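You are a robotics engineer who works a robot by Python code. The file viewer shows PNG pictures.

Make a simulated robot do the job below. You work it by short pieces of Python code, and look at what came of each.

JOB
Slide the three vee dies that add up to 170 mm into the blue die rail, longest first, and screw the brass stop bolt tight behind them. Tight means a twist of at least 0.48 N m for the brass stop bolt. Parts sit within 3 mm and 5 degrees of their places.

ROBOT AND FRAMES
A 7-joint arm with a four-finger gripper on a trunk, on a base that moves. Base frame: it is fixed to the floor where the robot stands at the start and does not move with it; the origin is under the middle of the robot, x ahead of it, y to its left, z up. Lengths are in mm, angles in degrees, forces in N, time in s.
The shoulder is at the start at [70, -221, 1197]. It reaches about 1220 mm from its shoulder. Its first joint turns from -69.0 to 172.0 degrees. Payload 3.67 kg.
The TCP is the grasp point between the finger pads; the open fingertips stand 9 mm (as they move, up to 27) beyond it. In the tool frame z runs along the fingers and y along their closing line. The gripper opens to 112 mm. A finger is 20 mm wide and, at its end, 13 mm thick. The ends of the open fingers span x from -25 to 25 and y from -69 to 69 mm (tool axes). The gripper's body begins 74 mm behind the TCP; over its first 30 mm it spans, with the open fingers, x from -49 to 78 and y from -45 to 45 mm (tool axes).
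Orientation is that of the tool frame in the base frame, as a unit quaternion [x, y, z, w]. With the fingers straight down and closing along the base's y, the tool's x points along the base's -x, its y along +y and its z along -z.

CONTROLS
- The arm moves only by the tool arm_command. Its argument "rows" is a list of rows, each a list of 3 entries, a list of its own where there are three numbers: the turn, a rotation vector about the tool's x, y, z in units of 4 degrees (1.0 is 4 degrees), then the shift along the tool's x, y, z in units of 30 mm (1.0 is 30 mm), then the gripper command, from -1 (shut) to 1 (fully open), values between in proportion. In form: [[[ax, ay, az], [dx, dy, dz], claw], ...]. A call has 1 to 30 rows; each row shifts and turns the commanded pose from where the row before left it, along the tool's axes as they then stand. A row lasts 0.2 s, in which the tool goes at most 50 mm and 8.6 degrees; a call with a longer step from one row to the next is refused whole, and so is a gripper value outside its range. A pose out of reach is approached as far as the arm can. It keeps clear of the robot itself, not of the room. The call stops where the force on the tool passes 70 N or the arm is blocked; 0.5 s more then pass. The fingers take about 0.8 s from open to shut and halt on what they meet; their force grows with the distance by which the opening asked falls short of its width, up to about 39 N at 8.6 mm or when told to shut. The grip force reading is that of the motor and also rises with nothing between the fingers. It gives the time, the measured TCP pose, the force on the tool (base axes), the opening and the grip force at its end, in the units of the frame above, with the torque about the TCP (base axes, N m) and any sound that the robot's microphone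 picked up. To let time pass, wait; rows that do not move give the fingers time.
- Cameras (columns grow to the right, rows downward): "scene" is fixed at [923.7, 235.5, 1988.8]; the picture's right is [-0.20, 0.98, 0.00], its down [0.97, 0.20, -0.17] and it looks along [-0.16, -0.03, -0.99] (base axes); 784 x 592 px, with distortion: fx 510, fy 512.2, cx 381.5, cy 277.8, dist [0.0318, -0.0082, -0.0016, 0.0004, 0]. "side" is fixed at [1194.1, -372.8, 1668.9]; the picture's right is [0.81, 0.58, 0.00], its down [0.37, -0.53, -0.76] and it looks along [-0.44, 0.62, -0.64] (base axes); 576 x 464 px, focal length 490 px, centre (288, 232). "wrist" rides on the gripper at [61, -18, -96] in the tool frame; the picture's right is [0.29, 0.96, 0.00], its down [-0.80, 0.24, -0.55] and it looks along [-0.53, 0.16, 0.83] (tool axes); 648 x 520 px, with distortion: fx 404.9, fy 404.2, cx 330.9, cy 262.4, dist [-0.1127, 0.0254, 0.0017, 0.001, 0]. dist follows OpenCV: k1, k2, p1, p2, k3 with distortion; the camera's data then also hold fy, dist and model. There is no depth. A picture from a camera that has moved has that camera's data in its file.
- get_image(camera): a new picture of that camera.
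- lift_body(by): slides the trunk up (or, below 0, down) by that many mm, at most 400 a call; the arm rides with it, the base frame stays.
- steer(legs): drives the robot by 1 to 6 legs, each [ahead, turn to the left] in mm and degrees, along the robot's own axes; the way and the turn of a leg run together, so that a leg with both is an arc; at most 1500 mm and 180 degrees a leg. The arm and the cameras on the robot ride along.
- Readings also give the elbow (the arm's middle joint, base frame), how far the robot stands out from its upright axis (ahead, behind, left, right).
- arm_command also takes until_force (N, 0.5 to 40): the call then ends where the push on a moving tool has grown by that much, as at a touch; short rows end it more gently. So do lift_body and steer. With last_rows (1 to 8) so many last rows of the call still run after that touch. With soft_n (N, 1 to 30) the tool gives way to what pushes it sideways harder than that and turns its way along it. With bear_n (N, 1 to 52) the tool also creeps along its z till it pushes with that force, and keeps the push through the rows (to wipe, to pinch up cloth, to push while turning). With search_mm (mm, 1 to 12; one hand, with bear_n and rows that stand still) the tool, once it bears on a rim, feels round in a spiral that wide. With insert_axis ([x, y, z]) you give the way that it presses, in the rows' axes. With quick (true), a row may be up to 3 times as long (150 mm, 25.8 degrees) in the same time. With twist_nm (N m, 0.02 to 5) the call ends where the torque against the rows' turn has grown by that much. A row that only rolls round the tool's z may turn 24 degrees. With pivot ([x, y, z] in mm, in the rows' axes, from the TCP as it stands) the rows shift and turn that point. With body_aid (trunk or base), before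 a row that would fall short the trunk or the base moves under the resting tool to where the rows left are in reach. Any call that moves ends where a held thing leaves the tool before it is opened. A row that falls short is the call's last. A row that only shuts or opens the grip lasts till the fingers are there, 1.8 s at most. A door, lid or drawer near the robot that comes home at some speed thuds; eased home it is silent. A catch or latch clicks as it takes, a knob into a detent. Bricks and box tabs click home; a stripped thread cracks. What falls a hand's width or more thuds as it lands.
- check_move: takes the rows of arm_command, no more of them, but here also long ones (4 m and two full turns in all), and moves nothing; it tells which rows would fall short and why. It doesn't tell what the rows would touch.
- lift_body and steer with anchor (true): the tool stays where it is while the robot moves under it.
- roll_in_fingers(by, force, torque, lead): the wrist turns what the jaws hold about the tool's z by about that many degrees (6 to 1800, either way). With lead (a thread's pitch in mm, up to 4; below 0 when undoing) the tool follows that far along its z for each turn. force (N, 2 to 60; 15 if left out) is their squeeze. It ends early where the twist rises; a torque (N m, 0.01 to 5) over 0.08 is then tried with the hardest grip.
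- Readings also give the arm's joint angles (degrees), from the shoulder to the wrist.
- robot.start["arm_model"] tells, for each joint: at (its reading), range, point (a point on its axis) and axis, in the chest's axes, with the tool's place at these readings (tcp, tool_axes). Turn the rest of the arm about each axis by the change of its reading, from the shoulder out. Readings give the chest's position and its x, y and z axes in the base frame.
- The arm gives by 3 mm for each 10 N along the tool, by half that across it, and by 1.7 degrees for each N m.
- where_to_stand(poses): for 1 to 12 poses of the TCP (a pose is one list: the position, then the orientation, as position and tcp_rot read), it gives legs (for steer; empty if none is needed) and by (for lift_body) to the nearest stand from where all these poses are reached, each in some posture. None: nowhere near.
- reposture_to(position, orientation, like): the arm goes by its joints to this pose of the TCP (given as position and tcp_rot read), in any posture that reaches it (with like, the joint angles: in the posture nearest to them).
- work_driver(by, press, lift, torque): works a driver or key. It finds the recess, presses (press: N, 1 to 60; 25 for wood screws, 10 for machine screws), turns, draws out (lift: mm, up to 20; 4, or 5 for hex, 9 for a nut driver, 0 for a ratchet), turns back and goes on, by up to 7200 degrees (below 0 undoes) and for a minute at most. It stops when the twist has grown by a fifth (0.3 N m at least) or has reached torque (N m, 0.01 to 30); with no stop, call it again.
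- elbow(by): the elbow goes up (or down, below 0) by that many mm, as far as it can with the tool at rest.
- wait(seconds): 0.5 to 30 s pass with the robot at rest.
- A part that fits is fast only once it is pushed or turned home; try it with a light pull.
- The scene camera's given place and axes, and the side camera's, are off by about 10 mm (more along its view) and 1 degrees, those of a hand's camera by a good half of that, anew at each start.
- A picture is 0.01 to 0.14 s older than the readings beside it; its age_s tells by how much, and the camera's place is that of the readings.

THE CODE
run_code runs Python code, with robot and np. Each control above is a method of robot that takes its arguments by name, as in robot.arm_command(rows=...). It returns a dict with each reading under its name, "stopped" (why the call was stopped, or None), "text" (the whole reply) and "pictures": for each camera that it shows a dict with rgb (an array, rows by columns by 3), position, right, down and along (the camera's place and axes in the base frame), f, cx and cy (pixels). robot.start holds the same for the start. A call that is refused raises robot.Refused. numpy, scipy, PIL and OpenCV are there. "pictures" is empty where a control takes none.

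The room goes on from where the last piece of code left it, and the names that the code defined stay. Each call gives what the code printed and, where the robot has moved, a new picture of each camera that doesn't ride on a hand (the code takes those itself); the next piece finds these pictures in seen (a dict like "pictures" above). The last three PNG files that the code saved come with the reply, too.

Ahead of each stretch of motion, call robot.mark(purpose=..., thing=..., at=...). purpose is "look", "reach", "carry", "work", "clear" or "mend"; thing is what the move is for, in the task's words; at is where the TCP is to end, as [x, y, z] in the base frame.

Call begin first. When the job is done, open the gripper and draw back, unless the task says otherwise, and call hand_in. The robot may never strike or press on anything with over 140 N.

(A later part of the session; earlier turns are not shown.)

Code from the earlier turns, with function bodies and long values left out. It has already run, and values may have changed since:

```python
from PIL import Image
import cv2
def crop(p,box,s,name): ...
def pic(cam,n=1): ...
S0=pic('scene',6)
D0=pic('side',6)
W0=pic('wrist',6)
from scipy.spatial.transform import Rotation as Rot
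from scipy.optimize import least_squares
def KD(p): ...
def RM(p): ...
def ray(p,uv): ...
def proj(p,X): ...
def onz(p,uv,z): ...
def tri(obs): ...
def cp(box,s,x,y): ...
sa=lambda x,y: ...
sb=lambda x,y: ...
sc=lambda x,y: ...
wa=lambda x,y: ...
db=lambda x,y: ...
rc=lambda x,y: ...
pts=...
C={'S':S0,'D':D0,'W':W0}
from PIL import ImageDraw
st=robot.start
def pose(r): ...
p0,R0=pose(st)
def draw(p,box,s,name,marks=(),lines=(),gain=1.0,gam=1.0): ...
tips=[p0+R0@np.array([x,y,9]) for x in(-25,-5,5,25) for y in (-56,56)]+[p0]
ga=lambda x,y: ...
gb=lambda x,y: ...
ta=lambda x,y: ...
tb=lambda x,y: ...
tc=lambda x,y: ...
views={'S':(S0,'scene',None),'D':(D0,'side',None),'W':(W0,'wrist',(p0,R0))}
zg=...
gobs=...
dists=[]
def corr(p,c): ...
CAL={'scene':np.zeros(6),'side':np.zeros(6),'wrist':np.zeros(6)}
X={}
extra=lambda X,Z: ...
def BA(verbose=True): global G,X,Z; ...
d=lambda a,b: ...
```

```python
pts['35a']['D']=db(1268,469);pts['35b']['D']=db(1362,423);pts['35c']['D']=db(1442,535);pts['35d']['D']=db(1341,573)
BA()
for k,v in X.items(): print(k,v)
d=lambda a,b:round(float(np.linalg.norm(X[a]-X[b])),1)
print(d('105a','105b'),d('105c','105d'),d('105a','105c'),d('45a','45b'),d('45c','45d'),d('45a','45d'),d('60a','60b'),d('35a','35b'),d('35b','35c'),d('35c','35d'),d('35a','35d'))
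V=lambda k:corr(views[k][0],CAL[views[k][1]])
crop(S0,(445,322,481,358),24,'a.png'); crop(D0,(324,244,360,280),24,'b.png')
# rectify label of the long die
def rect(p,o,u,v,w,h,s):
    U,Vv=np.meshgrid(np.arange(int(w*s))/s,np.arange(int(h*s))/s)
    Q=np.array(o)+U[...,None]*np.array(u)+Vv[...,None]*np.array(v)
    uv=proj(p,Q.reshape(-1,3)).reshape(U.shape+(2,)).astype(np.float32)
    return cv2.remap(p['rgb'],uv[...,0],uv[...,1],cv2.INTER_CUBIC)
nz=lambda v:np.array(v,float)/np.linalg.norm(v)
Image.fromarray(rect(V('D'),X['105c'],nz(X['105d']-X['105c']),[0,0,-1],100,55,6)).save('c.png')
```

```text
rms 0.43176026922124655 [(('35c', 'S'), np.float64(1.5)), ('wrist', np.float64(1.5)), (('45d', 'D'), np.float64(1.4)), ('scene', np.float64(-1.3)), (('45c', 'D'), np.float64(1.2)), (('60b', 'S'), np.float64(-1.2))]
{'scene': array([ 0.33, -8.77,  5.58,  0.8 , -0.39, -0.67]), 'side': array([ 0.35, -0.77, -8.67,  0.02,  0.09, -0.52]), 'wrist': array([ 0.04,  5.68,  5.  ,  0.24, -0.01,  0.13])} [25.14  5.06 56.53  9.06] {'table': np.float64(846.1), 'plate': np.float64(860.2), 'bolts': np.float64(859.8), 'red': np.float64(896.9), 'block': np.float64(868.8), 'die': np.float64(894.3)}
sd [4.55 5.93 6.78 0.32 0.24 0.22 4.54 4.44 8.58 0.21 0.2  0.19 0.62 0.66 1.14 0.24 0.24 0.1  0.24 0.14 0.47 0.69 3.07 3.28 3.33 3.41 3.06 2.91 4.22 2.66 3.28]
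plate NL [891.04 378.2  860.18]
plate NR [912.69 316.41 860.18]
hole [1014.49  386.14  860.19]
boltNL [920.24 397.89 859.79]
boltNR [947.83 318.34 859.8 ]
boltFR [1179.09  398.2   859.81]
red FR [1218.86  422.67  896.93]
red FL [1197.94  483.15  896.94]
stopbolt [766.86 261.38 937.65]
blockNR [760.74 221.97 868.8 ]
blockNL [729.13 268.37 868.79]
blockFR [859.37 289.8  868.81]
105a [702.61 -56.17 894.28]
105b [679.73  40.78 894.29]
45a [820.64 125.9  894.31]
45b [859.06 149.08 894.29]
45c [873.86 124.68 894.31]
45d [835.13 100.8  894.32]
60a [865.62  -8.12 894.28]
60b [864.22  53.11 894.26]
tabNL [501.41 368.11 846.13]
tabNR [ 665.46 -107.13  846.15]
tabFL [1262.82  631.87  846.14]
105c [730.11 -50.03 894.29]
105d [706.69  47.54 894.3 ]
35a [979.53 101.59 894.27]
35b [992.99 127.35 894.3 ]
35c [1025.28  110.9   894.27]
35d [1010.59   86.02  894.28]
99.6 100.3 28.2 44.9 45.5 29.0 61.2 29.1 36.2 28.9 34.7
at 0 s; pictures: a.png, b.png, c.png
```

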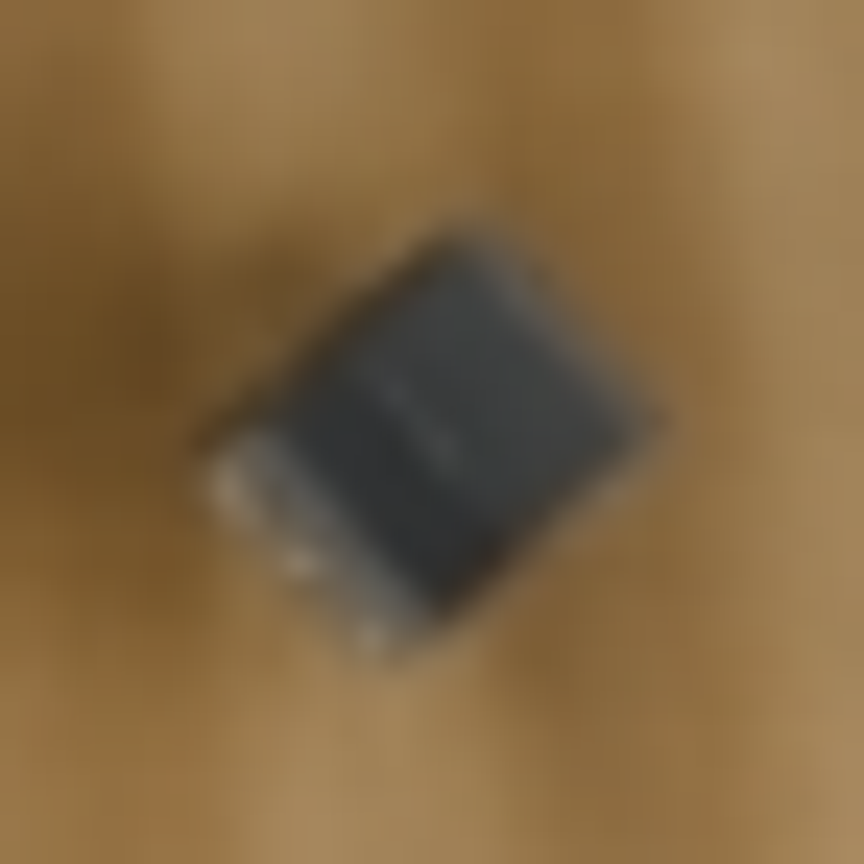

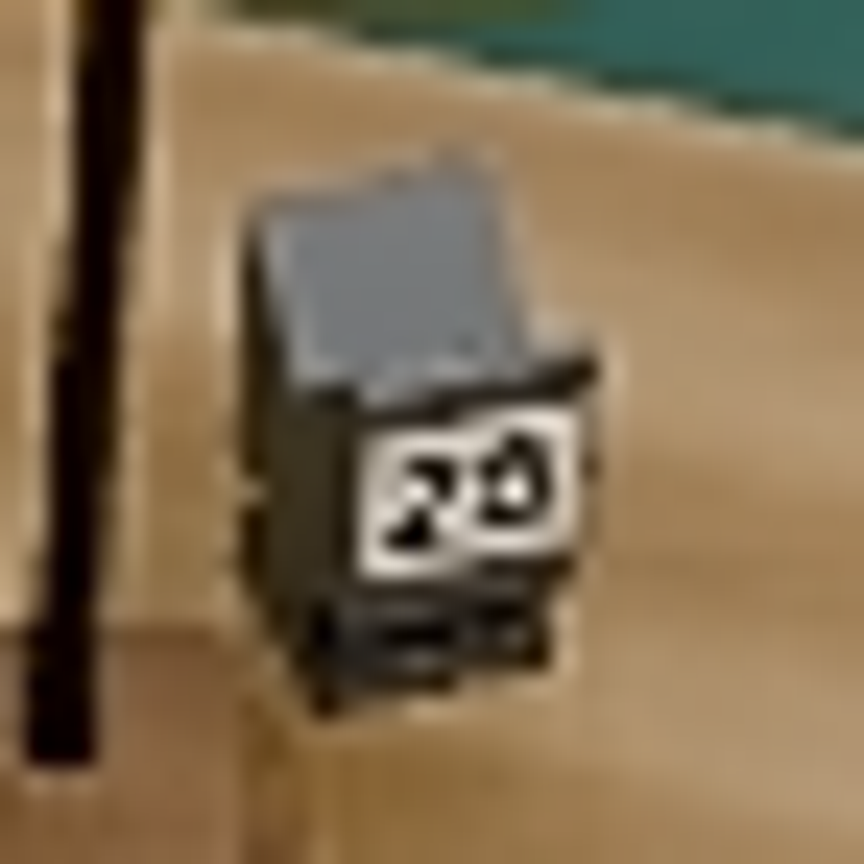

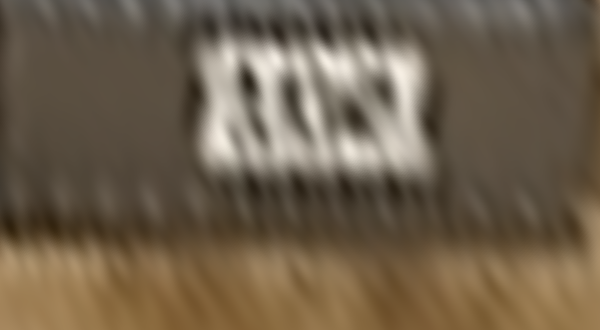

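```python
ea=lambda x,y:cp((445,322),24,x,y); eb=lambda x,y:cp((324,244),24,x,y)
pts['25a']=dict(S=ea(480,205),D=eb(248,205)); pts['25b']=dict(S=ea(680,420),D=eb(480,155))
pts['25c']=dict(S=ea(420,645),D=eb(600,355)); pts['25d']=dict(S=ea(235,440),D=eb(360,420))
zg['die']+=['25a','25b','25c','25d']
pts['keyA']=dict(S=sb(831,436),D=sa(803,118)); pts['keyB']=dict(S=sb(911,636),D=sa(998,121))
pts['keyhole']=dict(S=sb(843,555),D=sa(882,325))
pts['redNR']=dict(S=rc(321,1066),D=sc(1042,437))
zg['red'].append('redNR')
pts['mouthR']=dict(S=rc(244,507),D=sc(513,366)); pts['mouthL']=dict(S=rc(428,486),D=sc(528,240))
pts['railFR']=dict(S=rc(315,1043),D=sc(1020,471))
BA()
for k in ['25a','25b','25c','25d','keyA','keyB','keyhole','redNR','mouthR','mouthL','railFR','hole','plate NL','plate NR']: print(k,X[k])
print(d('25a','25b'),d('25c','25d'),d('25a','25d'),d('25b','25c'))
u=nz((X['boltFR']-X['boltNR'])*[1,1,0]); n=np.array([-u[1],u[0],0]); print(np.degrees(np.arctan2(u[1],u[0])))
for k in ['plate NL','plate NR','mouthR','mouthL','railFR','redNR','red FR','red FL','boltNL','boltNR','boltFR','keyA','keyB','25a','25b','25c','25d','stopbolt']: print(k,np.array([u,n,[0,0,1]])@(X[k]-X['hole']))
Image.fromarray(rect(V('S'),X['hole']-150*u+60*n+[0,0,12],u,-n,360,120,4)).save('a.png')
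```

```text
rms 0.40690609232898445 [(('45d', 'D'), np.float64(1.6)), (('35c', 'S'), np.float64(1.5)), ('wrist', np.float64(1.5)), (('45c', 'D'), np.float64(1.3)), ('scene', np.float64(-1.3)), (('60b', 'S'), np.float64(-1.1))]
{'scene': array([-0.3 , -8.83,  6.71,  0.8 , -0.34, -0.68]), 'side': array([ 0.09,  1.36, -7.77,  0.14,  0.1 , -0.54]), 'wrist': array([-0.07,  5.69,  5.  ,  0.24,  0.03,  0.14])} [25.14  5.06 56.53  9.04] {'table': np.float64(846.3), 'plate': np.float64(860.4), 'bolts': np.float64(859.9), 'red': np.float64(896.7), 'block': np.float64(868.9), 'die': np.float64(893.6)}
sd [4.49 4.97 6.64 0.26 0.24 0.22 4.5  3.85 8.37 0.17 0.19 0.18 0.6  0.66 1.14 0.24 0.24 0.1  0.24 0.14 0.47 0.69 2.98 3.2  3.24 3.2  3.   2.75 4.14 2.58 3.2 ]
25a [790.66 382.82 893.61]
25b [805.31 403.3  893.6 ]
25c [829.65 384.78 893.61]
25d [815.42 364.77 893.59]
keyA [ 788.7   277.68 1022.45]
keyB [ 855.5   321.72 1024.31]
keyhole [821.73 298.32 905.22]
redNR [1198.2   415.6   896.65]
mouthR [1035.42  359.53  873.76]
mouthL [1014.69  420.46  873.59]
railFR [1196.69  415.77  876.92]
hole [1013.89  386.34  860.38]
plate NL [890.55 378.43 860.37]
plate NR [912.2  316.65 860.37]
25.2 24.5 30.6 30.6
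19.048225061811966
plate NL [-119.17   32.78   -0.01]
plate NR [-118.87  -32.68   -0.01]
mouthR [ 11.6  -32.36  13.38]
mouthL [11.9  32.   13.21]
railFR [182.39 -31.84  16.54]
redNR [183.76 -32.49  36.27]
red FR [205.01 -32.06  36.28]
red FL [205.    31.92  36.29]
boltNL [-85.17  41.88  -0.44]
boltNR [-85.05 -42.31  -0.43]
boltFR [159.36 -42.31  -0.43]
keyA [-248.32  -29.21  162.07]
keyB [-170.8    -9.39  163.93]
25a [-212.16   69.53   33.23]
25b [-191.62   84.11   33.22]
25c [-174.66   58.66   33.23]
25d [-194.64   44.39   33.21]
stopbolt [-274.54  -37.13   77.21]
at 0 s; pictures: a.png
```

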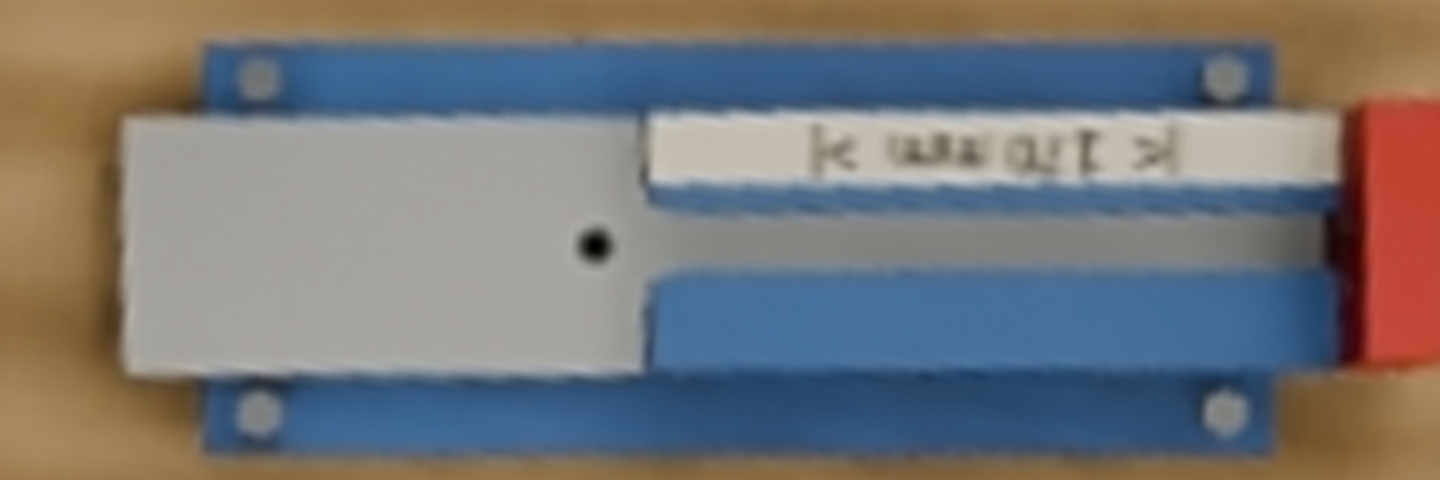

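```python
AM=st['arm_model']
def FK(q):
    T=np.eye(4); P=[]
    for i in range(7):
        a=nz(AM['axis'][i]); p=np.array(AM['point'][i]); P.append(T[:3,:3]@p+T[:3,3])
        R=Rot.from_rotvec(a*np.radians(q[i]-AM['at'][i])).as_matrix()
        M=np.eye(4);M[:3,:3]=R;M[:3,3]=p-R@p; T=T@M
    return T[:3,:3]@AM['tcp']+T[:3,3],T[:3,:3]@np.array(AM['tool_axes']).T,P
def Rd(a):
    a=np.radians(a); x=np.array([np.cos(a),np.sin(a),0]); z=np.array([0,0,-1.]); return np.array([x,np.cross(z,x),z]).T
Q=lambda R:list(Rot.from_matrix(R).as_quat())
rg=np.array(AM['range'])
def IK(p,R,q0):
    def f(q):
        a,b,_=FK(q); return np.r_[a-p,np.degrees(Rot.from_matrix(b@R.T).as_rotvec())*5,(q-q0)*.02]
    s=least_squares(f,np.clip(q0,rg[:,0]+.1,rg[:,1]-.1),bounds=(rg[:,0],rg[:,1])); return s.x,np.linalg.norm(s.fun[:6])
H=X['hole']
cen=lambda k:np.mean([X[k+c] for c in 'abcd'],0)
T=[(cen('105')+[0,0,100],103),(cen('105'),103),(H-60*u+[0,0,40],19),(H+133*u+[0,0,40],19),(cen('45'),31),(cen('25'),54),(X['stopbolt'],19),(H+[0,0,70],19),(np.array([822,299,1100]),33),(H+[0,0,220],33)]
print(robot.where_to_stand(poses=[list(p)+Q(Rd(a)) for p,a in T]))
def arc(legs):
    x=np.zeros(2);h=0
    for L,t in legs:
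        t=np.radians(t); c=L*np.sinc(t/2/np.pi); x=x+c*np.array([np.cos(h+t/2),np.sin(h+t/2)]); h+=t
    return x,np.degrees(h)
for legs in ([[200,25]],[[200,35]],[[120,70],[150,-50]]):
    x,h=arc(legs); Rb=Rot.from_euler('z',h,degrees=True).as_matrix(); c=np.r_[x,1197.8]; print(legs,x,h,x@u[:2])
    q=np.array(AM['at'])
    for p,a in T:
        q,e=IK(Rb.T@(p-c),Rb.T@Rd(a),q); Pj=FK(q)[2]; print('  ',q.round(0),round(e,1),round(np.linalg.norm(Pj[5]-Pj[1])),(Rb@Pj[3]+c).round())
```

```text
{'stopped': None, 'text': 'legs: [[0.0, 45.0], [318.2, 0.0], [0.0, -45.0]]\nby: 0.0', 'legs': [[0.0, 45.0], [318.2, 0.0], [0.0, -45.0]], 'by': 0.0, 'pictures': {}}
[[200, 25]] [193.71  42.95] 25.0 197.12279249398864
   [107.  71.  74. 144.  94.  86.  -6.] 4.0 380 [ 730. -482. 1247.]
   [ 98.  70.  68. 144.  80.  79.  -4.] 0.0 384 [ 740. -474. 1213.]
   [93. 26. 77. 85. 94. 79. 65.] 0.0 787 [ 871.  -98. 1214.]
   [89.  8. 80. 38. 97. 83. 36.] 0.0 969 [ 836.   60. 1179.]
   [ 92.  54.  77. 120.  85.  80.  61.] 0.0 563 [ 824. -347. 1202.]
   [ 90.  24.  80. 101.  88.  81.  48.] 0.0 693 [ 870.  -87. 1194.]
   [ 94.  37.  81. 119.  89.  83.  87.] 0.0 571 [ 866. -205. 1220.]
   [91. 23. 83. 74. 93. 84. 58.] 0.0 841 [ 869.  -70. 1201.]
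   [102.  34.  89. 108. 101.  93.  66.] 0.0 648 [ 860. -180. 1293.]
   [99. 22. 87. 73. 98. 93. 43.] 0.0 846 [ 863.  -70. 1274.]
[[200, 35]] [187.79  59.21] 35.0 196.83295396732353
   [ 87.  88.  96. 144.  96.  93. -12.] 30.5 380 [ 714. -475. 1199.]
   [ 64.  87. 102. 144.  81.  83. -11.] 23.2 380 [ 716. -474. 1178.]
   [ 74.  41. 105.  93.  78.  95.  66.] 0.0 741 [ 882. -108. 1091.]
   [ 79.  26. 104.  54.  77.  92.  42.] 0.0 926 [ 875.   27. 1118.]
   [ 71.  70. 101. 125.  81.  88.  59.] 0.0 525 [ 812. -354. 1134.]
   [ 76.  39.  98. 108.  79.  93.  49.] 0.0 645 [ 884.  -92. 1100.]
   [ 76.  52. 102. 125.  83.  95.  88.] 0.0 525 [ 872. -206. 1120.]
   [ 80.  38. 101.  83.  82.  93.  60.] 0.0 796 [ 889.  -78. 1129.]
   [ 88.  48. 107. 115.  96. 104.  70.] 0.0 603 [ 887. -162. 1198.]
   [ 90.  37. 103.  82.  88. 102.  47.] 0.0 801 [ 893.  -69. 1203.]
[[120, 70], [150, -50]] [195.03 167.36] 19.999999999999996 238.9714193751409
   [101.  84.  82. 144.  94.  91. -23.] 9.3 380 [ 595. -469. 1209.]
   [ 91.  84.  75. 144.  79.  82. -22.] 2.4 380 [ 599. -467. 1190.]
   [89. 33. 83. 94. 88. 83. 63.] 0.0 734 [ 851.  -99. 1183.]
   [87. 17. 85. 55. 91. 84. 39.] 0.0 922 [ 853.   46. 1171.]
   [ 87.  62.  83. 124.  84.  83.  51.] 0.0 536 [ 745. -340. 1180.]
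   [ 87.  32.  84. 111.  85.  84.  45.] 0.0 626 [ 851.  -93. 1169.]
   [ 89.  46.  86. 127.  87.  86.  82.] 0.0 514 [ 818. -216. 1191.]
   [89. 30. 87. 85. 89. 86. 56.] 0.0 790 [ 855.  -67. 1184.]
   [ 99.  42.  94. 116. 101.  96.  62.] 0.0 592 [ 827. -179. 1267.]
   [97. 29. 91. 83. 96. 95. 42.] 0.0 795 [ 852.  -65. 1257.]
at 0 s; pictures: scene, side
```

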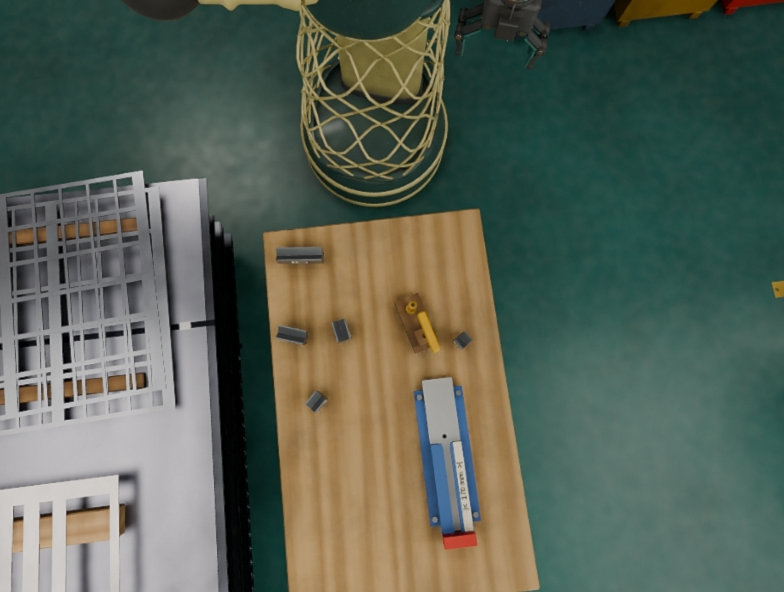

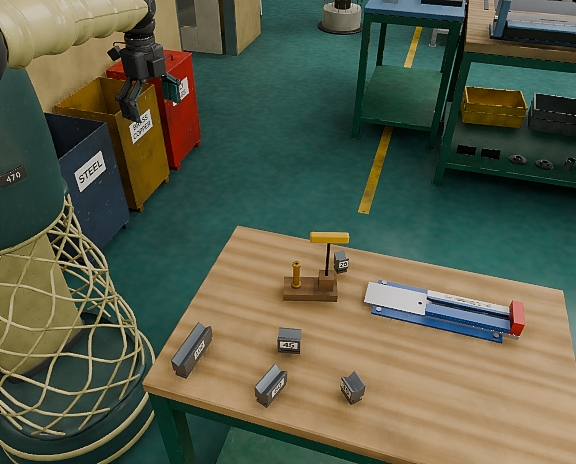

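```python
legs=[[0,58],[225,0],[75,-42]]
x,h=arc(legs); Rb=Rot.from_euler('z',h,degrees=True).as_matrix(); c=np.r_[x,1197.8]; print(x,h,x@u[:2])
q=np.array(AM['at'])
for p,a in T[:4]:
    q,e=IK(Rb.T@(p-c),Rb.T@Rd(a),q); Pj=FK(q)[2]; print('  ',q.round(0),round(e,1),round(np.linalg.norm(Pj[5]-Pj[1])))
robot.mark(purpose='reach',thing='100 mm vee die',at=[float(v) for v in np.r_[x,0]+Rb@p0])
r=robot.steer(legs=legs); print(r['text'])
def snap(name,n=6):
    global r_
    r_=robot.get_image(camera='wrist')
    p=pic('wrist',n); views[name]=(p,'wrist',None); return p
snap('W1'); draw(V('W1'),(0,0,648,520),2,'a.png',list(X.values()),gam=.7); print(r_['text'])
```

```text
[177.8  234.94] 16.000000000000004 244.7389221811013
   [105.  88.  78. 141.  92.  91. -33.] 0.0 401
   [ 97.  87.  70. 140.  80.  81. -33.] 0.0 410
   [92. 34. 79. 95. 91. 80. 58.] 0.0 732
   [89. 17. 82. 54. 94. 82. 34.] 0.0 923
clock: 6.2
position: [415.0, 600.7, 1157.4]
tcp_rot: [-0.121, 0.993, 0.0, 0.0]
contact_force: [-0.5, 0.1, -0.6]
wrist_torque: [0.06, -0.01, 0.0]
opening: 112.0
gripper_force: 0.0
joint angles: [119.9, -6.8, 94.2, 113.4, 117.7, 78.9, -61.3]
elbow: [709.8, 227.3, 1454.9]
trunk travel left (down, up): [-645.0, 195.0]
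robot x, y, heading: [185.0, 223.4, 13.6]
stands out: [610.0, 280.0, 387.0, 300.0]
chest position: [183.1, 224.2, 1197.0]
chest axes: [[0.9701, 0.2427, 0.0001], [-0.2427, 0.9701, -0.0003], [-0.0002, 0.0003, 1.0]]
taken
at 6 s; pictures: scene, side, a.png
```

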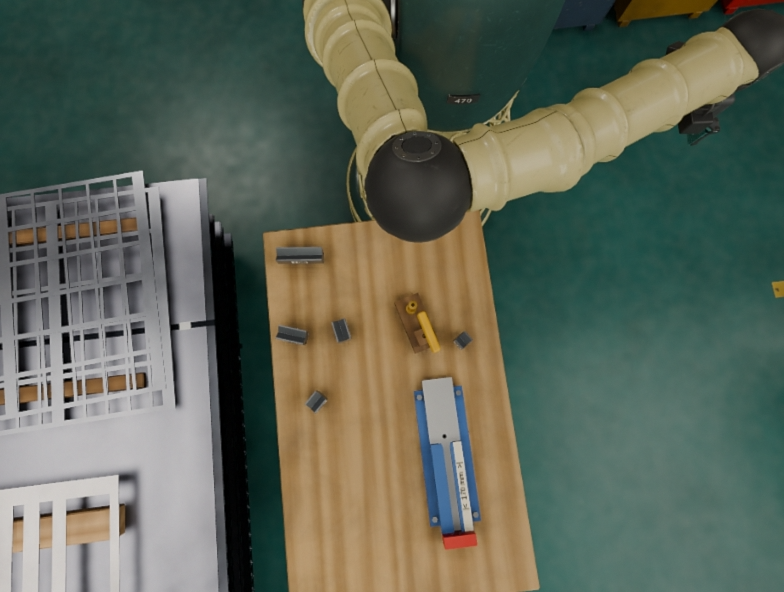

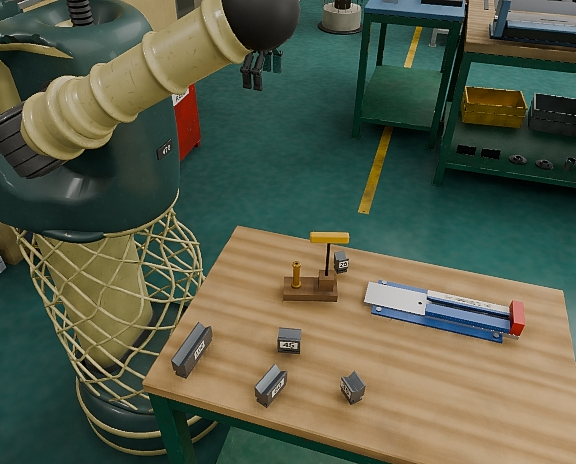

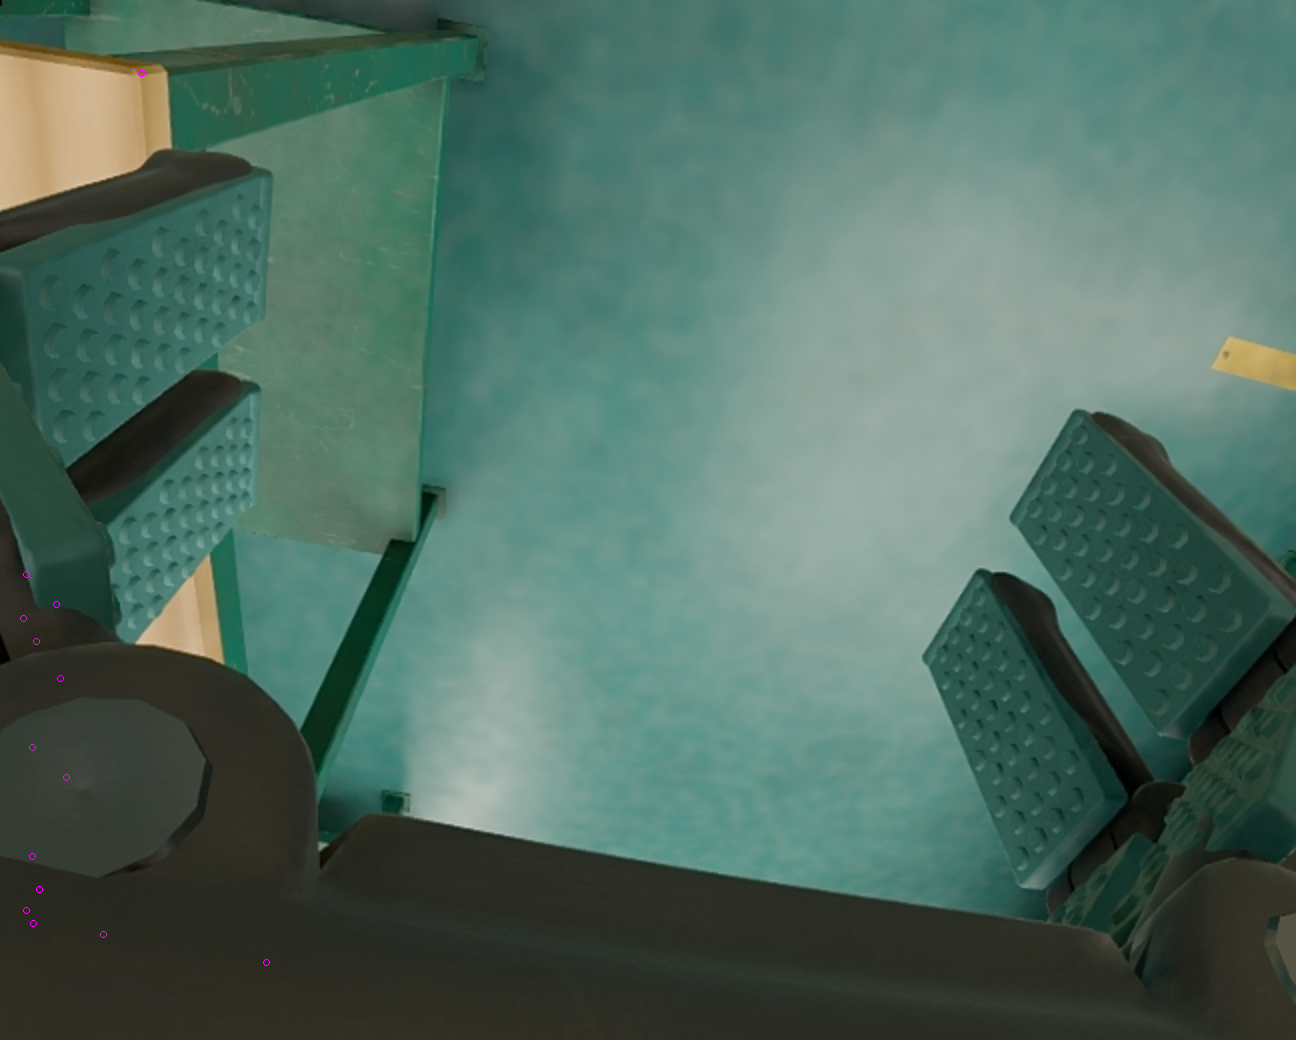

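```python
from scipy.interpolate import CubicSpline, PchipInterpolator
cur=r
cl=lambda w:float(np.clip(w/56-1,-1,1))
def yaw(R): return np.degrees(np.arctan2(R[1,0],R[0,0]))
def torows(p,R,seq):
    rows=[]
    for p2,R2,g in seq:
        rv=np.degrees(Rot.from_matrix(R.T@R2).as_rotvec())/4; dd=R.T@(np.array(p2)-p)/30
        rows.append([[float(v) for v in rv],[float(v) for v in dd],float(g)]); p,R=np.array(p2),R2
    return rows
def bez(P,t):
    P=[np.array(a,float)[None]*np.ones((len(t),1)) for a in P]
    while len(P)>1: P=[a*(1-t[:,None])+b*t[:,None] for a,b in zip(P[:-1],P[1:])]
    return P[0]
def rounded(W,rad):
    W=[np.array(w,float) for w in W]; out=[W[0][None]]; t=np.linspace(0,1,30)
    for i in range(1,len(W)-1):
        a,b,c=W[i-1:i+2]; ra=rad[i-1] if hasattr(rad,'__len__') else rad
        l1=min(ra,np.linalg.norm(a-b)*(.5 if i>1 else .75)); l2=min(ra,np.linalg.norm(c-b)*(.5 if i<len(W)-2 else .75))
        out.append(bez([b+nz(a-b)*l1,b,b+nz(c-b)*l2],t))
    out.append(W[-1][None]); return np.vstack(out)
def plan(W,R2,g,step=42,rad=60,rot=(0,1),g0=None,gr=(0,1),start=None,nmin=1):
    p,R=start if start is not None else pose(cur)
    Cv=rounded([p]+list(W),rad); s=np.r_[0,np.cumsum(np.linalg.norm(np.diff(Cv,axis=0),axis=1))]; L=s[-1]
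    rv=Rot.from_matrix(R.T@R2).as_rotvec()
    for N in range(nmin,61):
        v=np.minimum(1,np.minimum(np.arange(1,N+1),np.arange(N,0,-1))/3.); t=np.cumsum(v)/v.sum()
        seq=[]
        for ti in t:
            a=np.clip((ti-rot[0])/(rot[1]-rot[0]),0,1); b=np.clip((ti-gr[0])/(gr[1]-gr[0]),0,1)
            seq.append((np.array([np.interp(ti*L,s,Cv[:,k]) for k in range(3)]),R@Rot.from_rotvec(rv*a).as_matrix(),g if g0 is None else g0+(g-g0)*b))
        rows=torows(p,R,seq)
        if max(np.linalg.norm(w[1])*30 for w in rows)<=step and max(np.linalg.norm(w[0])*4 for w in rows)<=8.3: break
    return rows
def show(r):
    p,R=pose(r); print('t',r['clock'],'pos',p,'yaw %.2f'%yaw(R),'tilt',np.degrees(R[:2,2]),'F',r['contact_force'],'T',r['wrist_torque'],'open',r['opening'],'gf',r['gripper_force'],'stop',r['stopped'])
    print('   q',r['joint angles'],'chest',r['chest position'],[l for l in r['text'].split('\n') if l.split(':')[0] not in st])
def do(rows,**k):
    global cur
    cur=robot.arm_command(rows=rows,**k); show(cur); return cur
POSE={}
def snap(name,n=8):
    views[name]=(pic('wrist',n),'wrist',None); POSE[name]=pose(cur)
def mark(pu,th,at): robot.mark(purpose=pu,thing=th,at=[round(float(v),1) for v in at])
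pts['tabNL']['W1']=wa(141,73)
c100=cen('105'); tgt=c100+[0,0,75]
rows=plan([[640,330,1120],tgt+[0,10,50],tgt],Rd(103.4),cl(66),rad=[200,60],g0=1,step=46)
print(len(rows),robot.check_move(rows=rows)['text'])
```

```text
18 every row is in reach
at 6 s; pictures: scene, side
```

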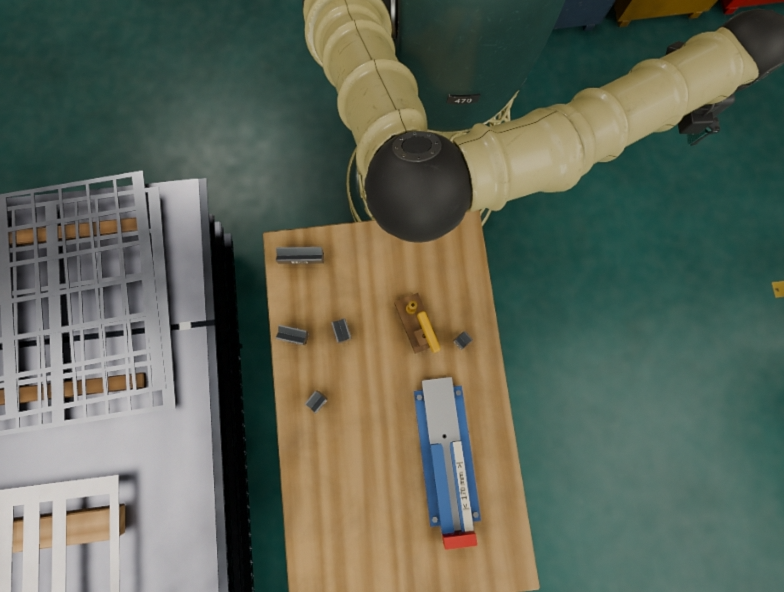

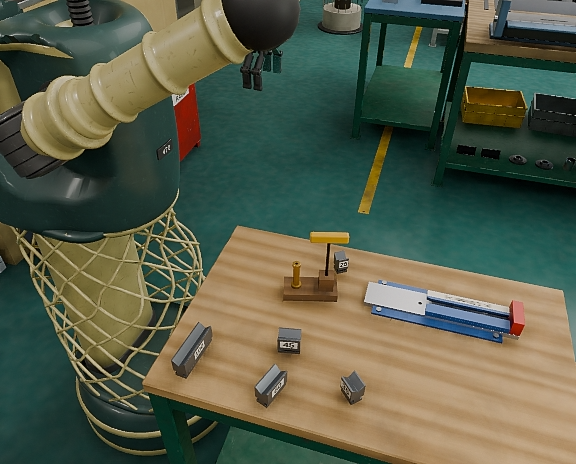

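```python
mark('reach','100 mm vee die',tgt)
do(rows); print(tgt)
snap('W2'); draw(V('W2'),(0,0,648,520),2,'a.png',[X[k] for k in X if k[:3] in('105','tab','60a','60b')],gam=.7)
```

```text
t 10.3 pos [703.9  -3.7 970.3] yaw 103.56 tilt [0. 0.] F [-0.1, -0.8, 0.2] T [-0.04, 0.0, 0.0] open 67.4 gf 0.1 stop None
   q [119.3, 82.7, 58.6, 141.5, 90.5, 85.8, -31.8] chest [183.9, 223.0, 1196.7] ["joints allow a turn about the tool's z of: [200.0, -140.0]"]
[704.37  -3.95 968.61]
at 10 s; pictures: scene, side, a.png
```

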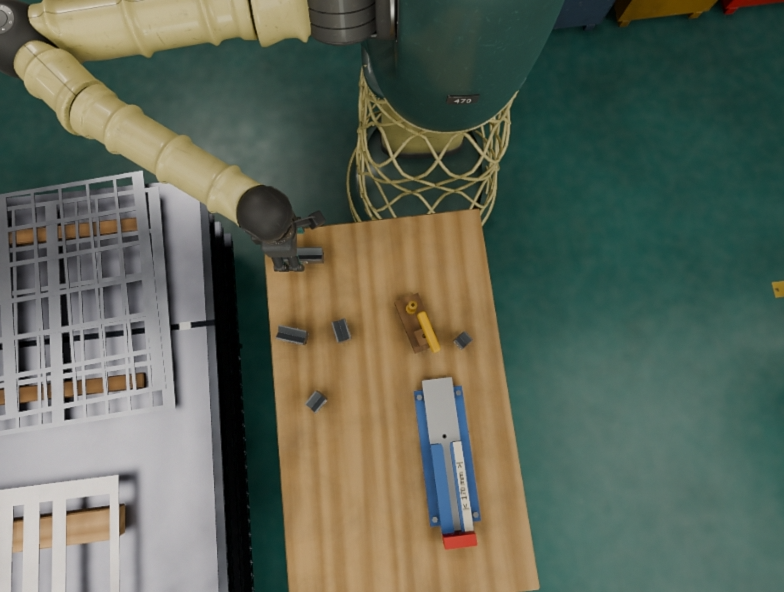

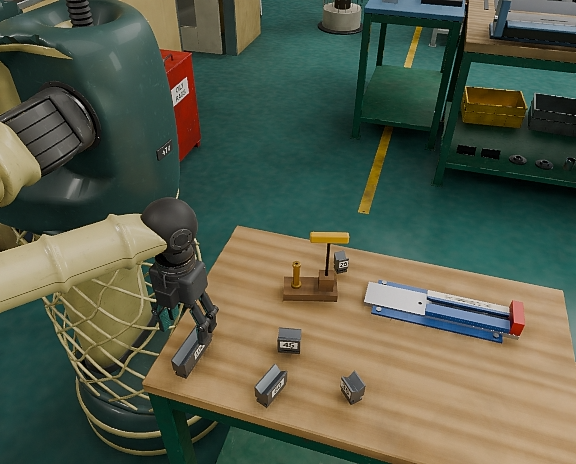

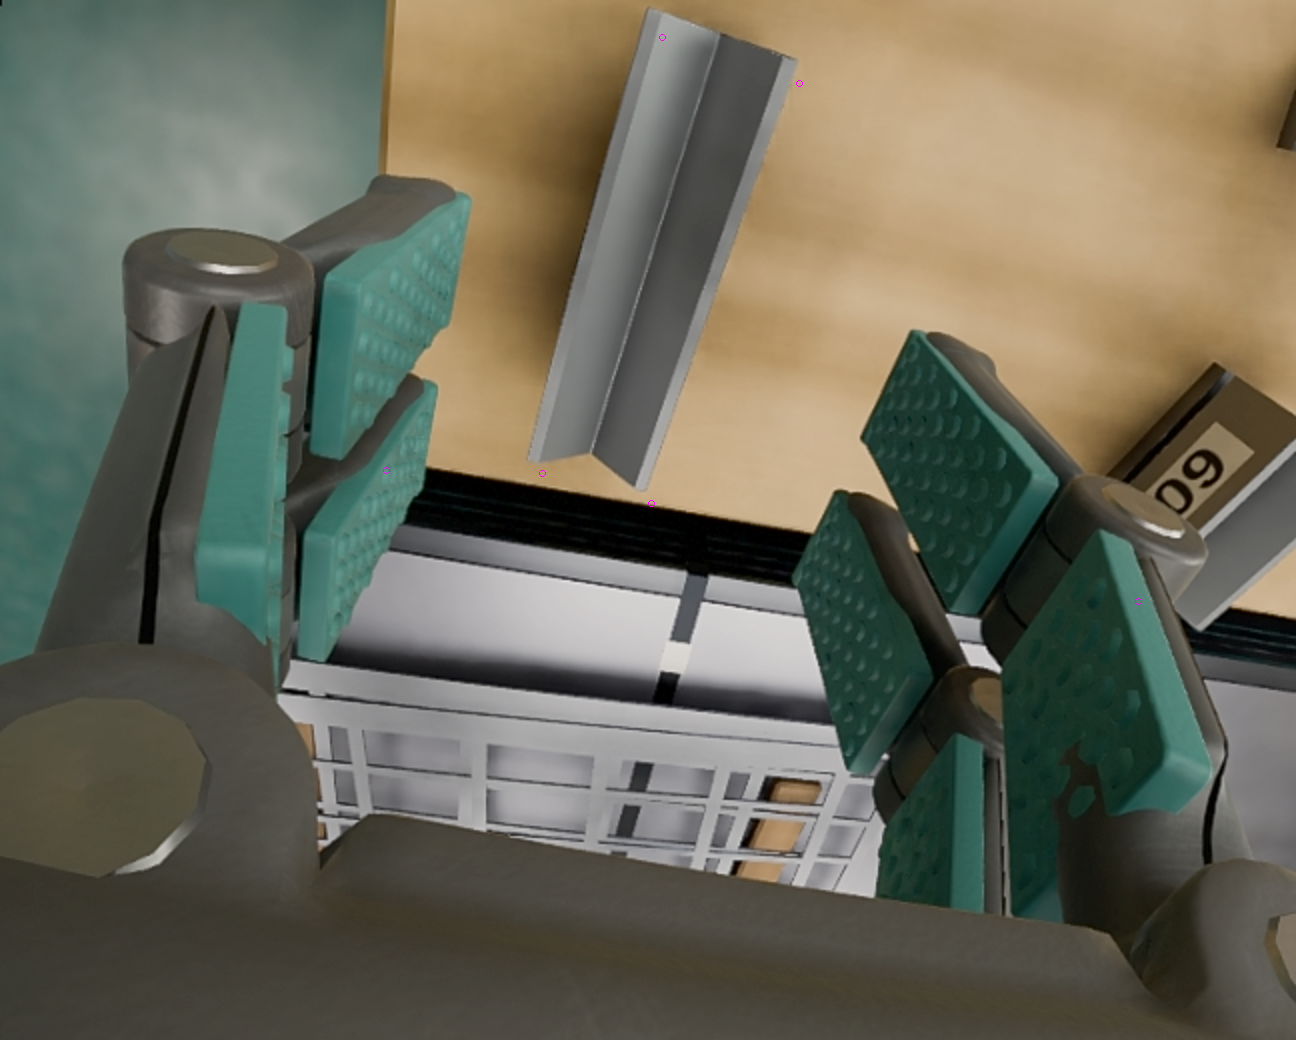

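```python
gst={'W':'o112','S':'o112','D':'o112','W2':'o67'}; GP={'o112':([56.4,9],[.6,.7]),'o67':([34,22],[1,5])}
POSE['W']=(p0,R0)
for key,uv in {(2,-1):(472,196),(1,-1):(449,320),(-1,-1):(438,384),(2,1):(912,329),(1,1):(860,438),(-1,1):(836,490),(-2,1):(791,580)}.items(): gobs.append(('W2',POSE['W2'],key,wa(*uv)))
for k,uv in {'105a':(528,460),'105b':(648,7),'105c':(644,491),'105d':(798,59),'60a':(1198,631)}.items(): pts[k]['W2']=wa(*uv)
del pts['60a']['W2']
dists=[('105a','105b',100),('105c','105d',100),('45a','45b',45),('45c','45d',45)]
VN={}
def V(k): 
    q=corr(views[k][0],CAL[views[k][1]])
    return corr(q,VN[k]) if k in VN else q
from scipy.sparse import lil_matrix
def BA(verbose=True):
    global X,Z,G,GS
    names=list(pts)
    X0=[X[n] if n in X else (tri([(V(c),uv) for c,uv in pts[n].items()])[0] if len(pts[n])>1 else [onz(V(c),uv,860) for c,uv in pts[n].items()][0]) for n in names]
    zn=list(zg); gn=list(GP); wn=[k for k in views if views[k][1]=='wrist' and any(k in o for o in pts.values())]
    parts=[np.r_[CAL['scene'],CAL['side'],CAL['wrist']],[25,5],np.ravel([GP[g][0] for g in gn]),[X0[names.index(zg[g][0])][2] for g in zn],np.zeros(6*len(wn)),np.ravel(X0)]
    ix=np.cumsum([len(a) for a in parts])[:-1]; x0=np.concatenate(parts)
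    def un(x):
        a,g,gs,z,w,xx=np.split(x,ix)
        return dict(zip(['scene','side','wrist'],a.reshape(3,6))),g,dict(zip(gn,gs.reshape(-1,2))),dict(zip(zn,z)),dict(zip(wn,w.reshape(-1,6))),dict(zip(names,xx.reshape(-1,3)))
    used=set(c for o in pts.values() for c in o)|set(o[0] for o in gobs)
    def f(x,lab=False):
        cal,g,gs,z,w,XX=un(x); V0={k:corr(views[k][0],cal[views[k][1]]) for k in used}; r=[];L=[]
        for c in V0:
            ns=[n for n in names if c in pts[n]]
            if not ns: continue
            vv=corr(V0[c],w[c]) if c in w else V0[c]
            e=(proj(vv,np.array([XX[n] for n in ns]))-np.array([pts[n][c] for n in ns]))/(.4 if views[c][1]!='wrist' else .6)
            r+=list(e.ravel()); L+=[(n,c) for n in ns for _ in(0,1)]
        for c,(pp,RR),(xi,ys),uv in gobs:
            y,zz=gs[gst[c]]; q=pp+RR@np.array([np.sign(xi)*(g[0] if abs(xi)==2 else g[1]),ys*y,zz])
            r+=list((proj(V0[c],q)-uv)/.8); L+=[('grip',c,xi,ys)]*2
        r+=list((g-[25,5])/[.6,.8]); L+=['g']*2
        for k in gn: r+=list((gs[k]-GP[k][0])/GP[k][1]); L+=[k]*2
        for k in wn: r+=list(w[k]/[.4,.4,.4,.08,.08,.08]); L+=[('pose',k)]*6
        for k,s in(('scene',1),('side',1),('wrist',.55)): r+=list(cal[k]/(np.array([7,7,12,.8,.8,.8])*s)); L+=[k]*6
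        for k in zn:
            for n in zg[k]: r.append((XX[n][2]-z[k])/.1); L.append(('z',n))
        for a,b,d in dists: r.append((np.linalg.norm(XX[a]-XX[b])-d)/.3); L.append(('d',a,b))
        e=list(extra(XX,z)); r+=e; L+=[('extra',i) for i in range(len(e))]
        return (np.array(r),L) if lab else np.array(r)
    s=least_squares(f,x0,loss='soft_l1',f_scale=2,x_scale='jac',max_nfev=15)
    cal,G,GS,Z,w,X=un(s.x); CAL.update(cal); VN.update(w)
    r,L=f(s.x,True)
    if verbose:
        print('rms',np.sqrt(np.mean(r**2)),[(L[i],round(float(r[i]),1)) for i in np.argsort(-abs(r))[:6]])
        print(CAL,G,GS,{k:round(float(v),1) for k,v in Z.items()})
        cov=np.linalg.pinv(s.jac.T@s.jac); sd=np.sqrt(np.diag(cov)); print('sd wrist',sd[12:18],'z',sd[ix[2]:ix[3]],'hole',sd[ix[4]+6:ix[4]+9])
BA()
def diepose(k,pairs=(('a','b'),('d','c'))):
    v=sum(X[k+b]-X[k+a] for a,b in pairs); return cen(k),np.degrees(np.arctan2(v[1],v[0]))
print(diepose('105',(('a','b'),('c','d'))),d('105a','105c'),d('105b','105d'),X['hole'])
draw(V('W2'),(0,0,648,520),2,'a.png',[X[k] for k in X if k[:3] in('105','tab','60a','60b')],gam=.7)
```

```text
rms 0.5737129642443108 [(('grip', 'W2', 2, -1), -3.2), (('35c', 'S'), 2.0), (('45d', 'D'), 2.0), (('grip', 'W2', 2, 1), -2.0), ('scene', -1.9), (('grip', 'W', -2, -1), -1.8)]
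{'scene': array([  0.39, -13.16,  14.44,   0.78,  -0.26,  -0.63]), 'side': array([-3.37, -1.36,  1.87,  0.14,  0.14, -0.51]), 'wrist': array([-0.34,  5.93,  5.32,  0.39,  0.13,  0.15])} [24.78  5.11] {'o112': array([56.44,  9.09]), 'o67': array([33.16, 19.19])} {'table': 848.0, 'plate': 862.3, 'bolts': 861.8, 'red': 898.3, 'block': 870.5, 'die': 895.3}
sd wrist [0.42 0.51 1.   0.16 0.17 0.08] z [1.4  1.68 1.7  1.76 1.62 1.21] hole [1.39 1.48 1.69]
(array([700.27,  -0.83, 895.26]), np.float64(103.17264025905084)) 28.9 29.4 [1007.88  386.04  862.27]
at 10 s; pictures: a.png
```

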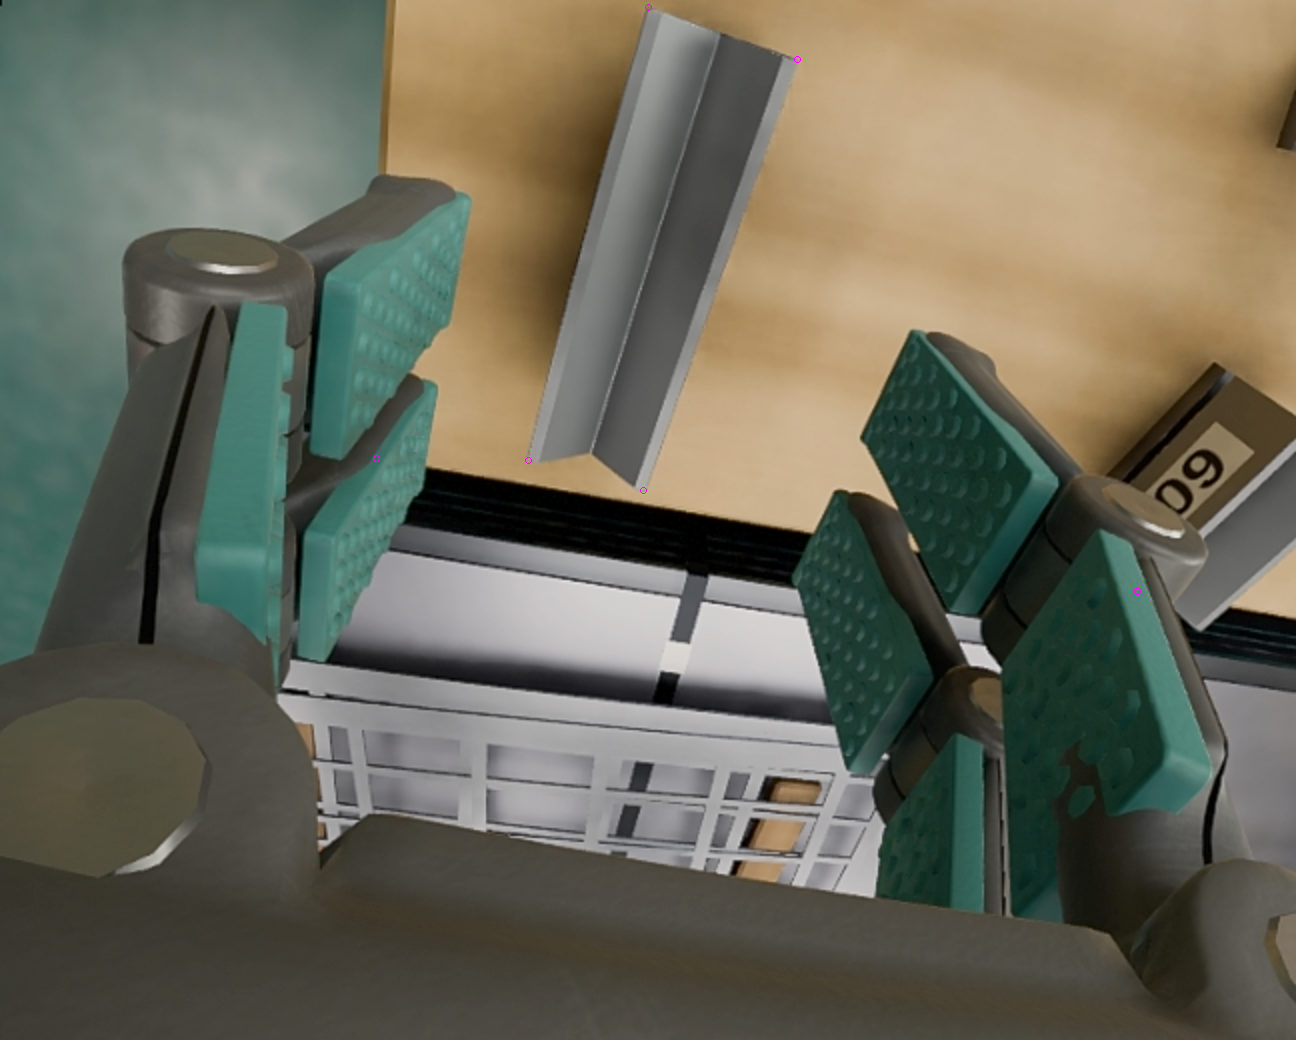

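```python
tgt=np.array([700.3,-0.8,893.5])
mark('reach','100 mm vee die',tgt)
do(plan([tgt+[0,0,40],tgt],Rd(103.2),cl(50),g0=cl(66),step=25,rad=20))
snap('W3'); draw(V('W3'),(0,0,648,520),2,'a.png',[X[k] for k in X if k[:3] in('105','tab','60a','60b','45a','45b','45c','45d')],gam=.7)
```

```text
t 11.9 pos [700.7  -2.2 892.1] yaw 103.24 tilt [0. 0.] F [-0.4, -0.1, 0.9] T [-0.02, 0.01, 0.0] open 50.2 gf 0.0 stop None
   q [113.1, 81.1, 52.4, 141.0, 80.6, 78.1, -29.5] chest [183.7, 223.2, 1196.7] ["joints allow a turn about the tool's z of: [200.0, -140.0]"]
at 12 s; pictures: scene, side, a.png
```

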